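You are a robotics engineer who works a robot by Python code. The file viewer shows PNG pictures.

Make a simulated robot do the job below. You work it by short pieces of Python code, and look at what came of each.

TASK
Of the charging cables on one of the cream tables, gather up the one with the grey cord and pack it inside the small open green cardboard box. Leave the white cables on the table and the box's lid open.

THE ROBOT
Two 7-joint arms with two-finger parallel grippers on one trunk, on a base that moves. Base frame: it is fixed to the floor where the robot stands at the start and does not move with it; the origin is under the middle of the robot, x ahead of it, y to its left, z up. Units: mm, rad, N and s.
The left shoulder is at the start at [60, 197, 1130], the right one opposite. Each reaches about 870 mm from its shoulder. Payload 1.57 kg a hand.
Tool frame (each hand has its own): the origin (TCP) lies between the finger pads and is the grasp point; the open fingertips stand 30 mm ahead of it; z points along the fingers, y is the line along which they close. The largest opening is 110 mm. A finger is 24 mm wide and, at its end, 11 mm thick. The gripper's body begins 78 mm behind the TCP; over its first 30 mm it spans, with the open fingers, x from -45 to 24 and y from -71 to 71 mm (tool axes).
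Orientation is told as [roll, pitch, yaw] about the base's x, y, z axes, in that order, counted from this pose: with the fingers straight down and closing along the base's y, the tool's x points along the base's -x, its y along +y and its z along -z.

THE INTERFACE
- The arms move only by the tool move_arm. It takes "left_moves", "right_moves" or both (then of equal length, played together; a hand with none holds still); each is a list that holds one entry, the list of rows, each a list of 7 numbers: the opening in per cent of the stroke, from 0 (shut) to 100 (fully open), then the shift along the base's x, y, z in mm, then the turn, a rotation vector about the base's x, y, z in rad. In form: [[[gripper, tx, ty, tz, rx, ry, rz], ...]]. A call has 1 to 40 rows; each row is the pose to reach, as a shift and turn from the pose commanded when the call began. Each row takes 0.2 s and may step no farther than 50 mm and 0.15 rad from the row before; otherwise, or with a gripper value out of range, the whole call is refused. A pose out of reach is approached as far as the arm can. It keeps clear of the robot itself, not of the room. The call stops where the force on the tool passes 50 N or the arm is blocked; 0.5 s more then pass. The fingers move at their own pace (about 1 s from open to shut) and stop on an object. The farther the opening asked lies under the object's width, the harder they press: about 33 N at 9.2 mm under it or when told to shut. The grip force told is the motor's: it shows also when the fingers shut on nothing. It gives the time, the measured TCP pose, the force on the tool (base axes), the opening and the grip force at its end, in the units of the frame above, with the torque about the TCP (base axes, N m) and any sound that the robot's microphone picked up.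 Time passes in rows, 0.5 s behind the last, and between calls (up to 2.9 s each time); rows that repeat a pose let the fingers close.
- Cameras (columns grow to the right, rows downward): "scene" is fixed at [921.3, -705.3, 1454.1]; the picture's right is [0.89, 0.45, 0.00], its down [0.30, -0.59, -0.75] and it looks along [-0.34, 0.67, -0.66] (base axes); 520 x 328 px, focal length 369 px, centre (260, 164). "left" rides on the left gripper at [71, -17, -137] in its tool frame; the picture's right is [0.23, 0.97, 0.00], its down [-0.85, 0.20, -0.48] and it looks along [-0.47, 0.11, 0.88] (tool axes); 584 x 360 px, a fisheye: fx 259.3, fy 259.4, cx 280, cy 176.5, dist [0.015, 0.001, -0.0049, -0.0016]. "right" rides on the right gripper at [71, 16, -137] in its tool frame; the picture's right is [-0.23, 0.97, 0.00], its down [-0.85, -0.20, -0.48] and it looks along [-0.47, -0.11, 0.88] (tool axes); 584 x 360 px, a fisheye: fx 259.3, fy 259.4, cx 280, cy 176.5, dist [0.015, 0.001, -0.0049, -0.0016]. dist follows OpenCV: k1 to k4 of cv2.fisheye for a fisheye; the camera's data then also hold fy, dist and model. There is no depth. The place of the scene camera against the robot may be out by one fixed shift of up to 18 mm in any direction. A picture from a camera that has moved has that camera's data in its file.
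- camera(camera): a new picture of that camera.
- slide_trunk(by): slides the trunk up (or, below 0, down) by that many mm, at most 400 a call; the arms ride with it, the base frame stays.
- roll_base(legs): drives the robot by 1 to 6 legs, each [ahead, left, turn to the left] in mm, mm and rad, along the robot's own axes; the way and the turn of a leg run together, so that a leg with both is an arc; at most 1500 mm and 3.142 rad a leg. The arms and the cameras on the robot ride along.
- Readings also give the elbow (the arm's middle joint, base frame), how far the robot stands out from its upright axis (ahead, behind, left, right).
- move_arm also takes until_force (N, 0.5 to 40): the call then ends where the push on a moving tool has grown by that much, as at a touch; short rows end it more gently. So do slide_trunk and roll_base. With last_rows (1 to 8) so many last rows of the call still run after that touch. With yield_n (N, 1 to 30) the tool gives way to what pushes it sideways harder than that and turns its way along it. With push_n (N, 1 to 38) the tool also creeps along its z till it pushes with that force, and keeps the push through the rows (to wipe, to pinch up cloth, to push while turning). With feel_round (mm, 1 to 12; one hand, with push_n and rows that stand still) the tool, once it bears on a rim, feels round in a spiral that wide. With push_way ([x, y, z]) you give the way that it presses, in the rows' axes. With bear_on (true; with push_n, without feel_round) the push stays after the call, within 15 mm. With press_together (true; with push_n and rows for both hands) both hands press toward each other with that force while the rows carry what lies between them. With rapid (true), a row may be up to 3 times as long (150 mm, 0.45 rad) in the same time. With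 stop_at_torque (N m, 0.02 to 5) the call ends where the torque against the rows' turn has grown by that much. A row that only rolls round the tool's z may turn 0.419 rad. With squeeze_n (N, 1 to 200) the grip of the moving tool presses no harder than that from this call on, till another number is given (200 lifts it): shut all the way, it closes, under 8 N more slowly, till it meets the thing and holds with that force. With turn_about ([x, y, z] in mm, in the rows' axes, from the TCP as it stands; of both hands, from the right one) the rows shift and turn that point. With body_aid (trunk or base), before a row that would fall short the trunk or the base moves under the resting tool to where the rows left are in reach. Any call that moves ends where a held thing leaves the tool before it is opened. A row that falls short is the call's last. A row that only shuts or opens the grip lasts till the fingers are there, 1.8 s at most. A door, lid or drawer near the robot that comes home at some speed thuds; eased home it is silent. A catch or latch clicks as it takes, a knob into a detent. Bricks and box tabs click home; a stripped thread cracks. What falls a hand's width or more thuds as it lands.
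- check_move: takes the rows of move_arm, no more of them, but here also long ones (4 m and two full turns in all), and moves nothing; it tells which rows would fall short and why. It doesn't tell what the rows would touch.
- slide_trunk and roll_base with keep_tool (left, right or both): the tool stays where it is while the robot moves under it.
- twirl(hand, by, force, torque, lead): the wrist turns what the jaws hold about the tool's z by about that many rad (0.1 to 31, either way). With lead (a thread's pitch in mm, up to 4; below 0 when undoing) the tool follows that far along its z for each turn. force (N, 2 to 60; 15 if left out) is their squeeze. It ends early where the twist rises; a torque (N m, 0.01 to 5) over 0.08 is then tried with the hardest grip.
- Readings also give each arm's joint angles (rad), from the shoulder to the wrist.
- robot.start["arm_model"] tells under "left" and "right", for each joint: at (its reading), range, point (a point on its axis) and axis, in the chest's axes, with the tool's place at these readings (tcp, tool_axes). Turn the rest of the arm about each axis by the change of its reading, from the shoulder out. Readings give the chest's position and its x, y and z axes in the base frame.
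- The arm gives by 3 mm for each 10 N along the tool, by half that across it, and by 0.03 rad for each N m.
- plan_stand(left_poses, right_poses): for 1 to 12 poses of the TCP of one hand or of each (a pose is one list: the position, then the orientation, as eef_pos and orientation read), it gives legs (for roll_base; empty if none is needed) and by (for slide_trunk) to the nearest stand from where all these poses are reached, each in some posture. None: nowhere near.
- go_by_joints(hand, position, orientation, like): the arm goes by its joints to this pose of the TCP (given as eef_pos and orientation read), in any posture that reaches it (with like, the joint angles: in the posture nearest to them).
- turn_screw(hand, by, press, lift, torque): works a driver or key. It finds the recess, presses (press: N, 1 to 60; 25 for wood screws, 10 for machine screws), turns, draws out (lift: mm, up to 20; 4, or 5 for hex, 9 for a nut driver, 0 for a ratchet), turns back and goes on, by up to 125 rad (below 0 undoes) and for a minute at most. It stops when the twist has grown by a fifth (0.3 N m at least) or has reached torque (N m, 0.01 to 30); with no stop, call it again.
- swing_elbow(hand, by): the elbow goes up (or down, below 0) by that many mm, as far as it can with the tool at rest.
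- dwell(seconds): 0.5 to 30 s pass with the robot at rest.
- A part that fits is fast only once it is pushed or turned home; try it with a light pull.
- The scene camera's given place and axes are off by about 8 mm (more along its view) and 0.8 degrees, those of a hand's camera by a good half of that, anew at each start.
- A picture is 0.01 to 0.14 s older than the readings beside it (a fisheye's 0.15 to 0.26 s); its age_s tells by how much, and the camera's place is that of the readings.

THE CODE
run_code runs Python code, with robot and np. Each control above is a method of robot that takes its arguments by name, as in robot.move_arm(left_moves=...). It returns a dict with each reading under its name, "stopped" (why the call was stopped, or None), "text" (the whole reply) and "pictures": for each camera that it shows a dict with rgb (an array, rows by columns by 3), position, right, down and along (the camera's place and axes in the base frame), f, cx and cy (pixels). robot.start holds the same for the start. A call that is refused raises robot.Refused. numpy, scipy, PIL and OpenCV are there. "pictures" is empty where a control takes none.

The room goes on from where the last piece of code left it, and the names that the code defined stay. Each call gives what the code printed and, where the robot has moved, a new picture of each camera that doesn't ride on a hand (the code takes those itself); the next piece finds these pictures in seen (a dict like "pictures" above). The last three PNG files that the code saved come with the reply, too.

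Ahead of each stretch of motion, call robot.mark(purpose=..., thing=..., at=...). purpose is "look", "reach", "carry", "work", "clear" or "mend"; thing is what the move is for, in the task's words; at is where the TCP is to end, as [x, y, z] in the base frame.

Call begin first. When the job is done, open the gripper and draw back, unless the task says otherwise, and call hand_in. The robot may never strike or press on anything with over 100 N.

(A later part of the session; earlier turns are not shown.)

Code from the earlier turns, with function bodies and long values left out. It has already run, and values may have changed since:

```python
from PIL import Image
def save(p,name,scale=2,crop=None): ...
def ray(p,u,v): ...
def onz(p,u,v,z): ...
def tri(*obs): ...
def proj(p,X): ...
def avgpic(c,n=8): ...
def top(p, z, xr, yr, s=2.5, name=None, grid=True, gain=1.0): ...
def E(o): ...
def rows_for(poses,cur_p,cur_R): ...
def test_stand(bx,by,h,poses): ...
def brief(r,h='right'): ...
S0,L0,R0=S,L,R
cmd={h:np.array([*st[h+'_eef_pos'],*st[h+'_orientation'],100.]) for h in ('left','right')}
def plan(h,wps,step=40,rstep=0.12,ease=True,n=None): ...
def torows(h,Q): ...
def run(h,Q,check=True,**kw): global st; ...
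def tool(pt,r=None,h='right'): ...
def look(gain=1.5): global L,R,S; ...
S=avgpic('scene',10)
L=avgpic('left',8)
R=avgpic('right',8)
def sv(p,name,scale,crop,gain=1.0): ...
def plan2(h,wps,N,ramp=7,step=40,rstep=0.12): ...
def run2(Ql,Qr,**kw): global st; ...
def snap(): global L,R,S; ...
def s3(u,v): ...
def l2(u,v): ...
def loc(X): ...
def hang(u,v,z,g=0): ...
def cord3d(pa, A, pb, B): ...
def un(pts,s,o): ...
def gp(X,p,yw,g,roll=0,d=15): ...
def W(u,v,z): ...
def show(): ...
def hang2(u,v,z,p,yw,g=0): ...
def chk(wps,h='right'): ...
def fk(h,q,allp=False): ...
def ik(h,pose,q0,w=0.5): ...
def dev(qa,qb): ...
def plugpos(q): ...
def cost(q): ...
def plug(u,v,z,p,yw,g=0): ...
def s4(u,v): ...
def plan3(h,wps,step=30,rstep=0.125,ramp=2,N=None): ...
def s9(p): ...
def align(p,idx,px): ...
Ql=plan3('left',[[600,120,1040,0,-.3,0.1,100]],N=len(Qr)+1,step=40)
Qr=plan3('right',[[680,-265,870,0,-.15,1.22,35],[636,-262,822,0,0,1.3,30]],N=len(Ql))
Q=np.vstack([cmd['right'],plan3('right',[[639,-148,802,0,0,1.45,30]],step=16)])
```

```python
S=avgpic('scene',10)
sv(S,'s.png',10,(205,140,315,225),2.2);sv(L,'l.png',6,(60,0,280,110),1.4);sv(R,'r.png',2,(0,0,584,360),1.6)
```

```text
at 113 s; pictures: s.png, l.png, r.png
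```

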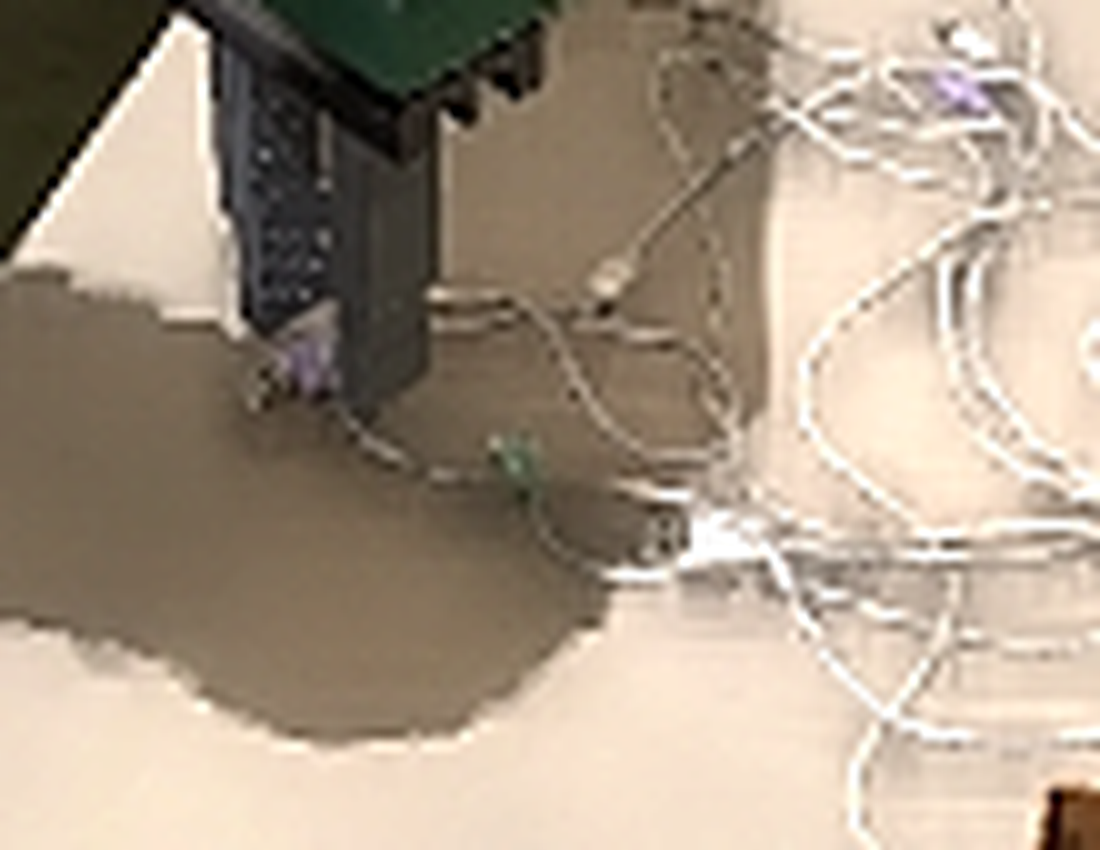

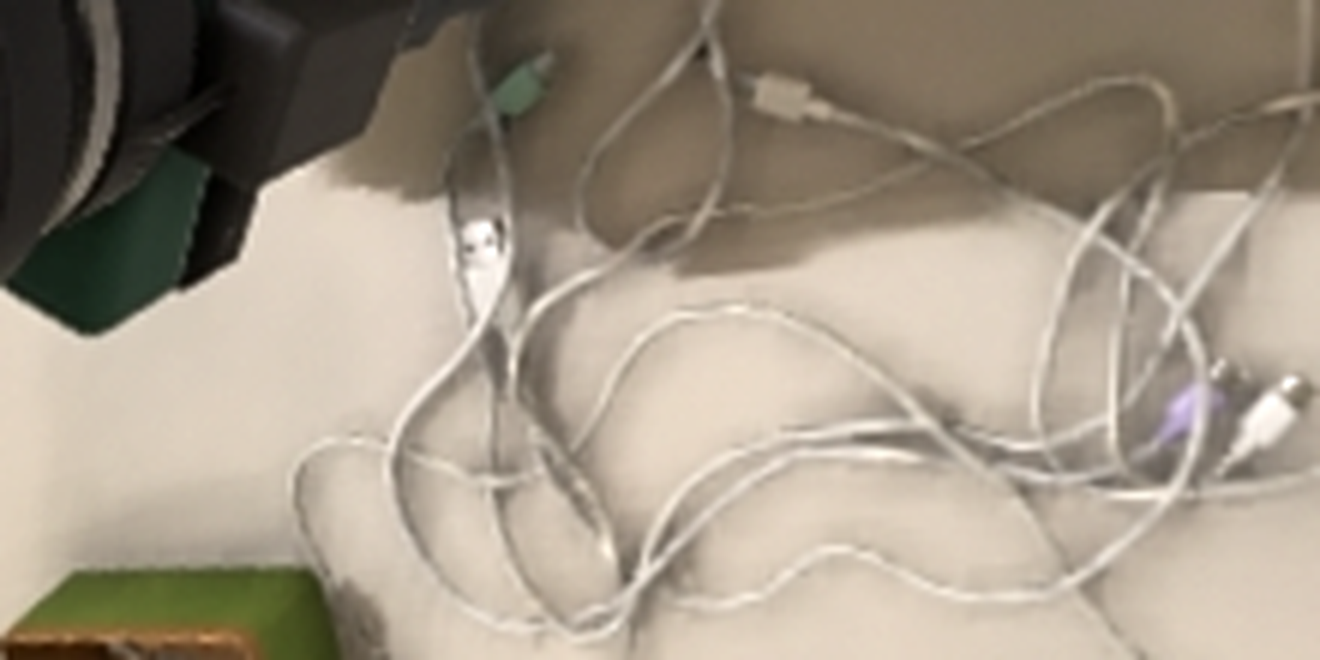

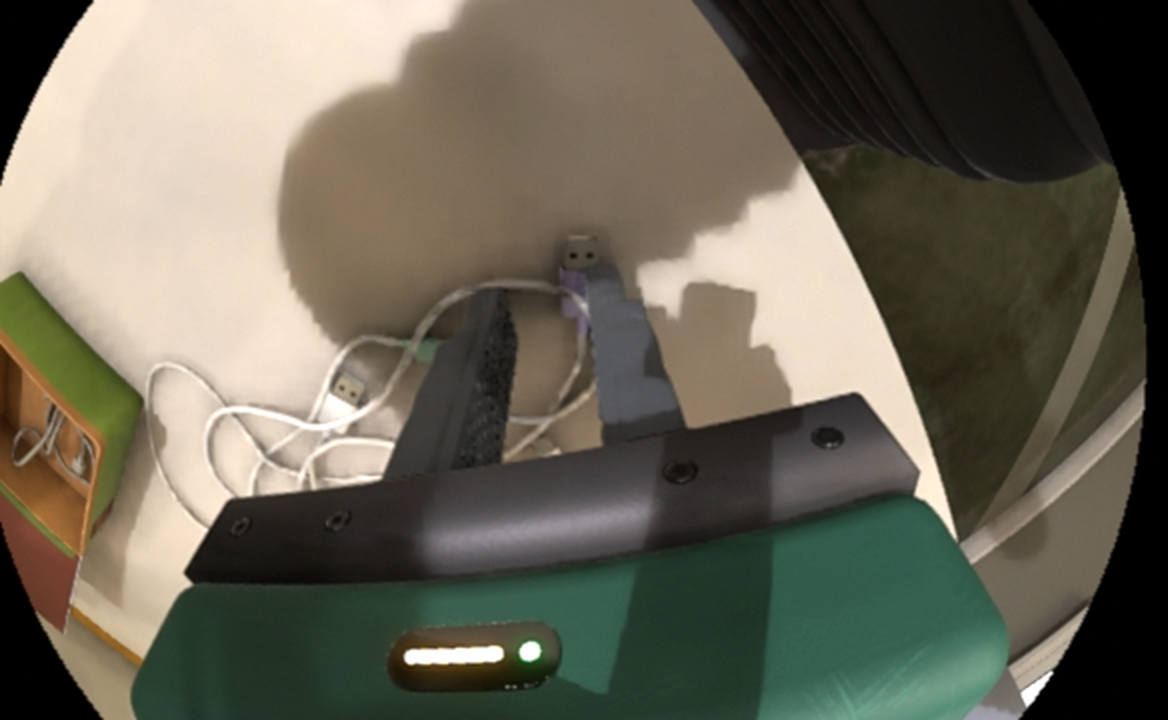

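```python
r=run('right',plan3('right',[[546,-110,829,0,0,1.18,24],[533,-121,824,0,0,1.06,24],[532,-121.5,801.5,0,0,1.04,24]],step=12,ramp=1.5))
snap();save(R,'r.png',4,(160,80,400,260))
```

```text
t 114.7 stop None {'eef_pos': [531.8, -121.5, 800.6], 'orientation': [0.0, 0.005, 1.042], 'force': [-0.8, -0.3, 0.1], 'wrist_torque': [-0.03, 0.01, 0.01], 'opening': 28.1, 'gripper_force': 0.2, 'joint angles': [0.398, 1.243, 1.084, 2.178, -1.555, 0.993, 0.85], 'elbow': [578.7, -381.1, 1215.6]} None
at 115 s; pictures: scene, r.png
```

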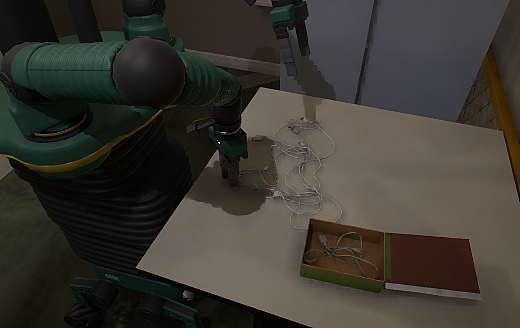

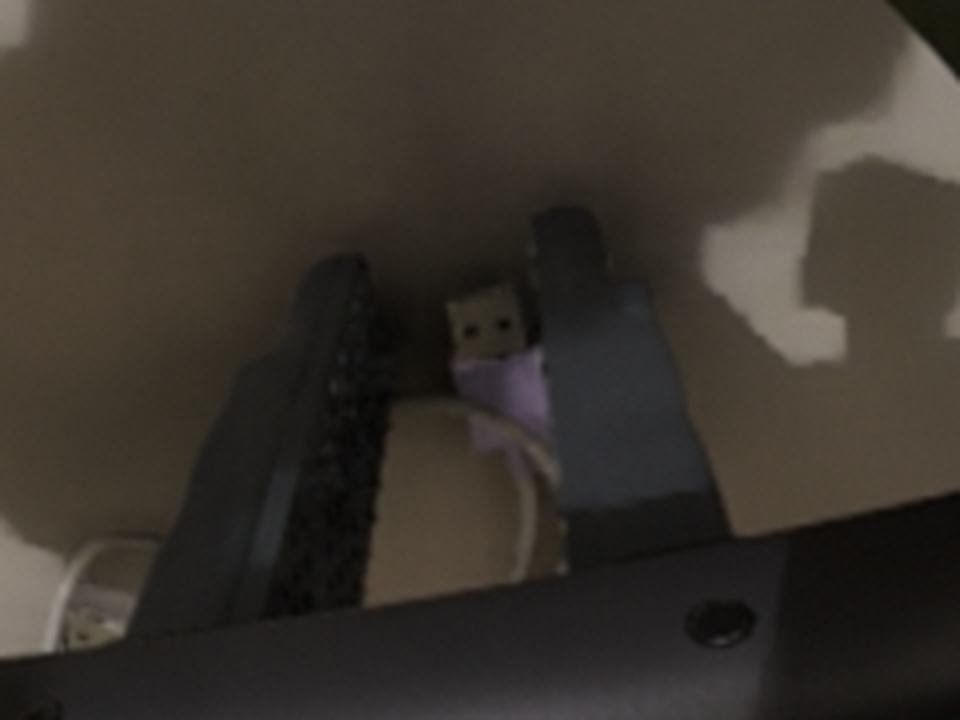

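```python
r=run('right',np.array([[530,-120.5,802,0,0,1.04,22],[530,-120.5,802,0,0,1.04,0]]),squeeze_n=10,check=False)
if 9<r['right_opening']<18:
    r=run('right',plan3('right',[[511,-108,803,0,0,1.0,0],[506,-65,803,0,0,0.9,0],[532,-28,803,0,0,0.86,0]],step=17))
look();top(S,772,(420,860),(-280,260),2.2,'t.png',gain=1.6);sv(R,'r.png',2,(0,0,584,360),1.4)
```

```text
t 116.7 stop None {'eef_pos': [529.4, -121.2, 803.3], 'orientation': [0.001, 0.009, 1.043], 'force': [0.0, 0.0, 0.4], 'wrist_torque': [0.01, -0.02, -0.01], 'opening': 11.5, 'gripper_force': 9.3, 'joint angles': [0.389, 1.243, 1.084, 2.176, -1.548, 0.995, 0.853], 'elbow': [581.0, -373.0, 1215.4]} None
t 118.9 stop None {'eef_pos': [532.3, -29.3, 802.6], 'orientation': [0.001, 0.008, 0.86], 'force': [-0.3, -1.0, 0.4], 'wrist_torque': [0.01, -0.01, 0.0], 'opening': 11.5, 'gripper_force': 9.1, 'joint angles': [0.138, 1.328, 1.124, 1.902, -1.463, 1.079, 1.023], 'elbow': [579.7, -299.4, 1192.6]} None
at 119 s; pictures: scene, t.png, r.png
```

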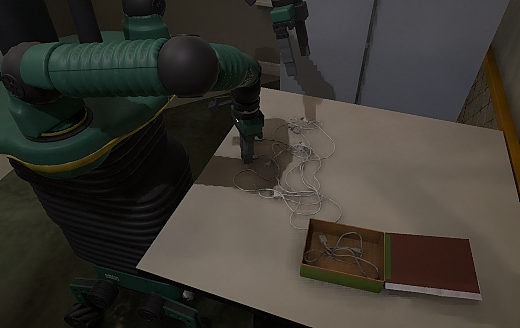

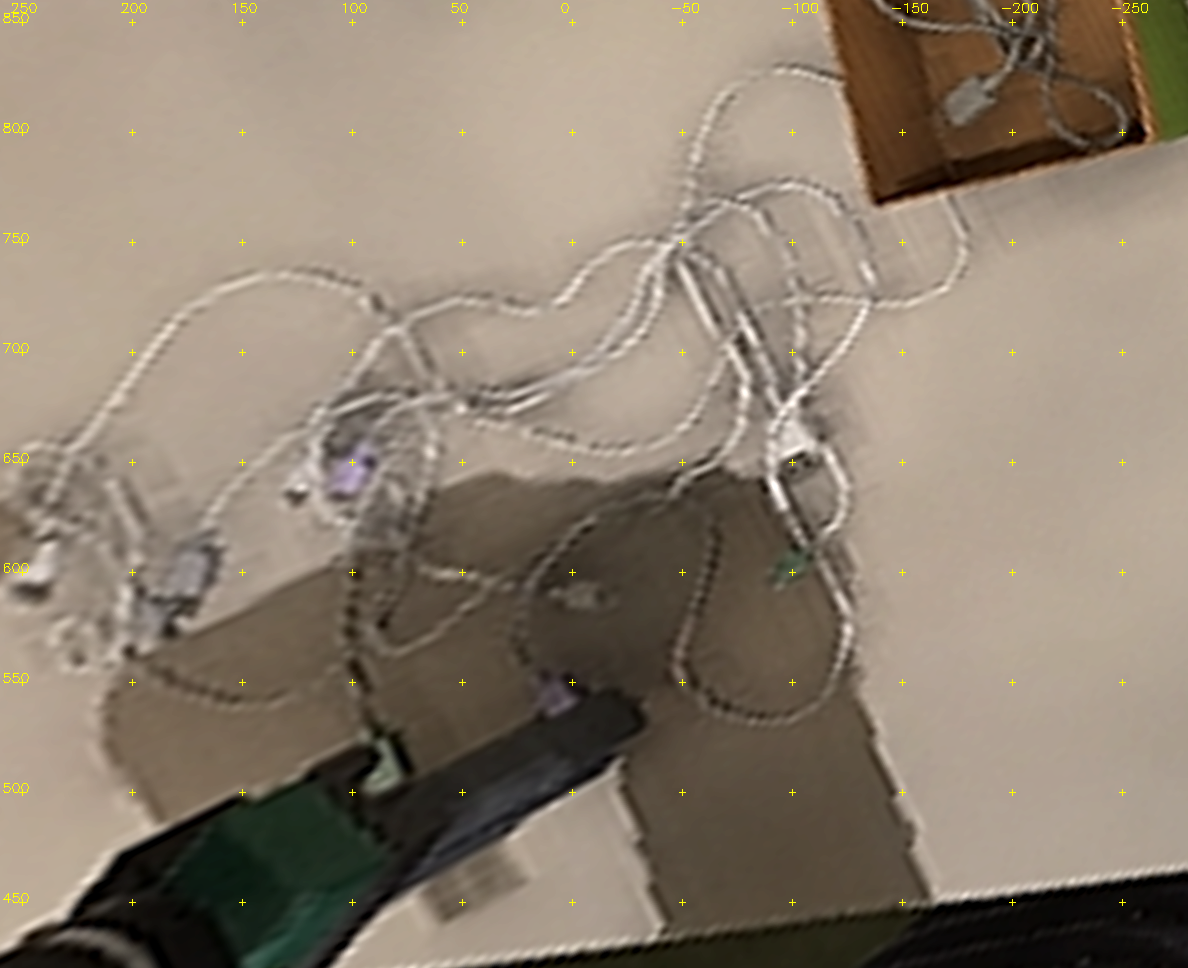

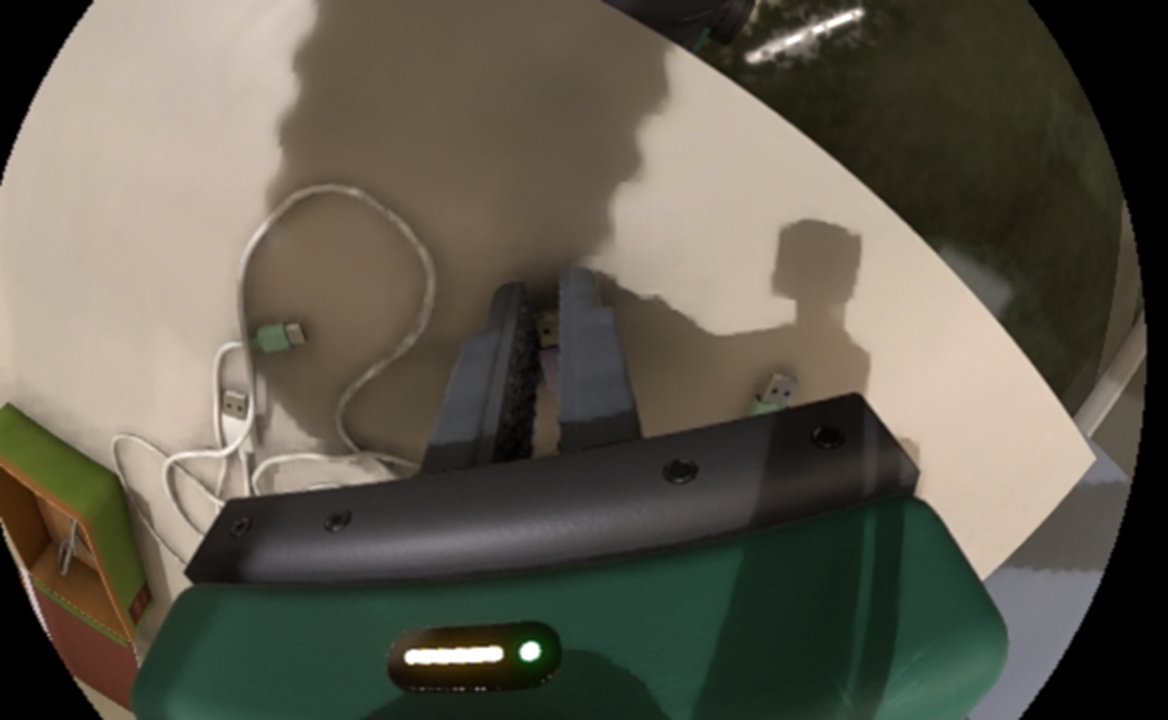

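```python
robot.mark(purpose='clear',thing='white cables',at=[590,-230,1050])
q=cmd['right'].copy();q[6]=24;cmd['right'][6]=24
Q=np.vstack([q,plan3('right',[[531,-31,845,0,0,0.86,30],[590,-230,1050,0,-.2,0.35,100]],step=36)])
r=run('right',Q)
look()
a=top(S0,772,(420,1130),(-350,280),1.25,gain=1.6);b=top(S,772,(420,1130),(-350,280),1.25,gain=1.6)
Image.fromarray(np.hstack([a,b])).save('t.png');sv(R,'r.png',2,(0,0,584,360),1.3);sv(S,'s.png',6,(290,205,490,310),1.8)
```

```text
t 122.8 stop None {'eef_pos': [588.5, -230.8, 1051.6], 'orientation': [0.008, -0.196, 0.352], 'force': [0.1, 0.7, -0.4], 'wrist_torque': [-0.01, -0.02, -0.04], 'opening': 110.1, 'gripper_force': 0.0, 'joint angles': [1.196, 0.955, 1.908, 2.267, -1.063, 1.292, 1.007], 'elbow': [440.8, -542.3, 1320.4]} None
at 123 s; pictures: scene, t.png, r.png, s.png
```

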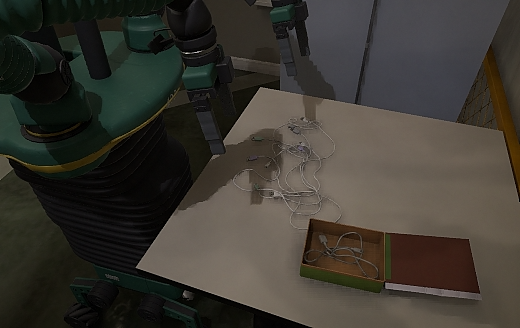

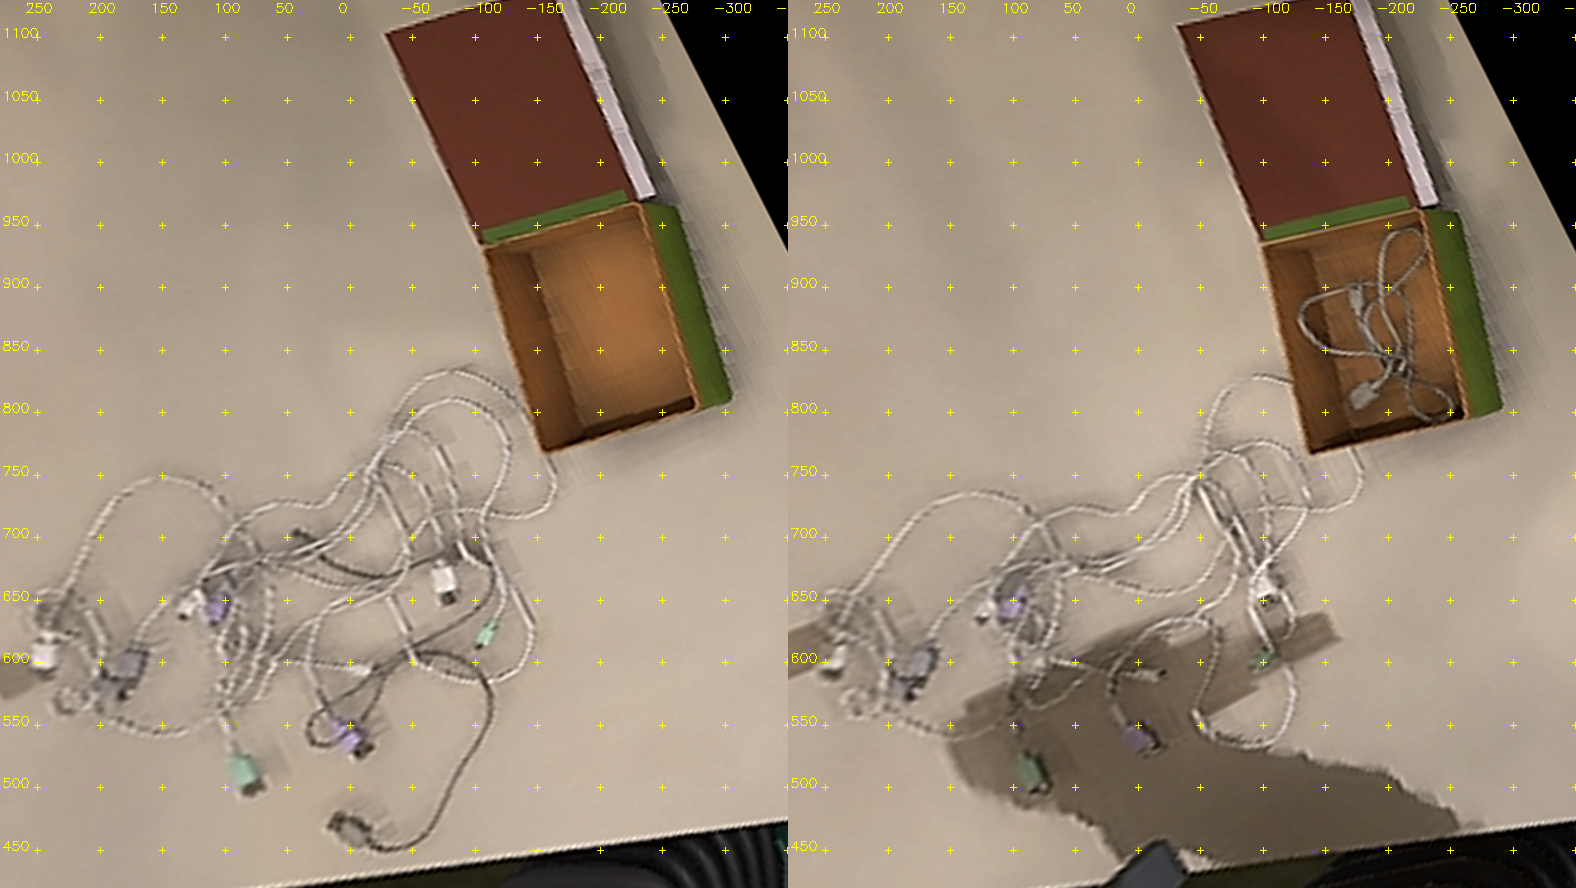

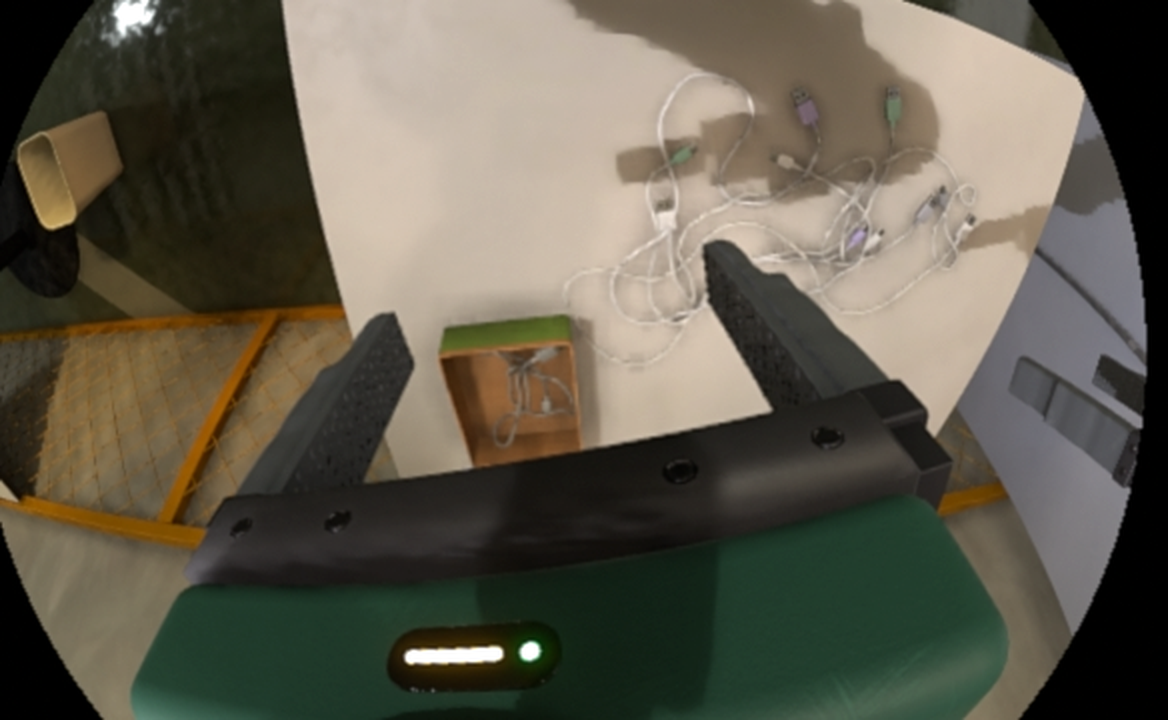

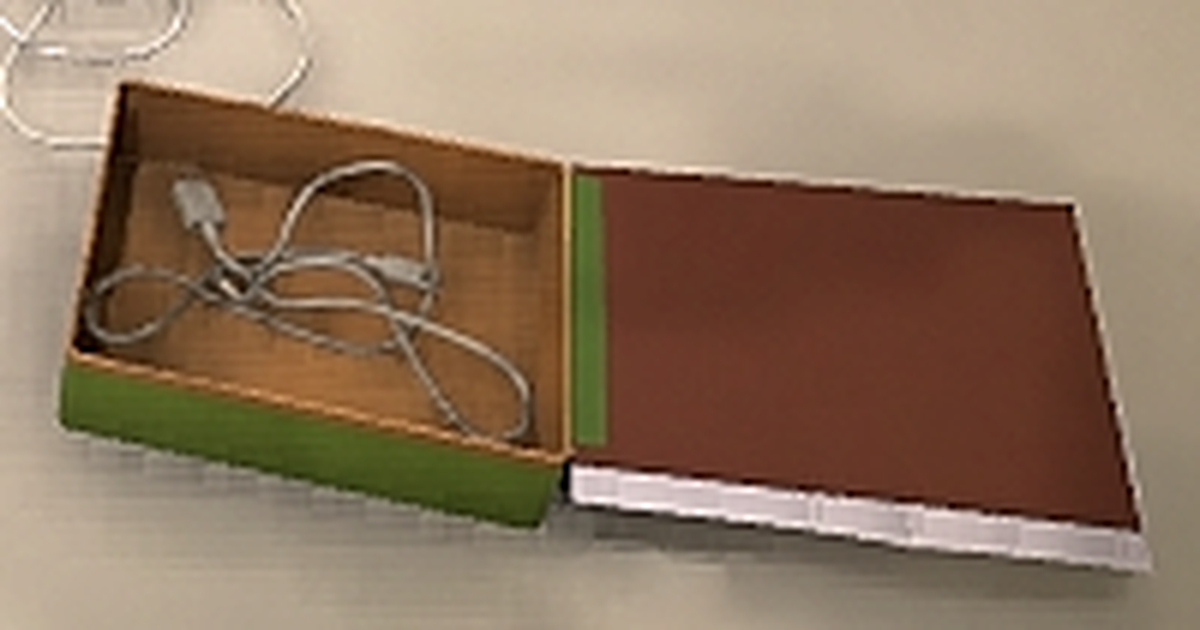

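Request:
hand_in()

```text
Handed in.
```

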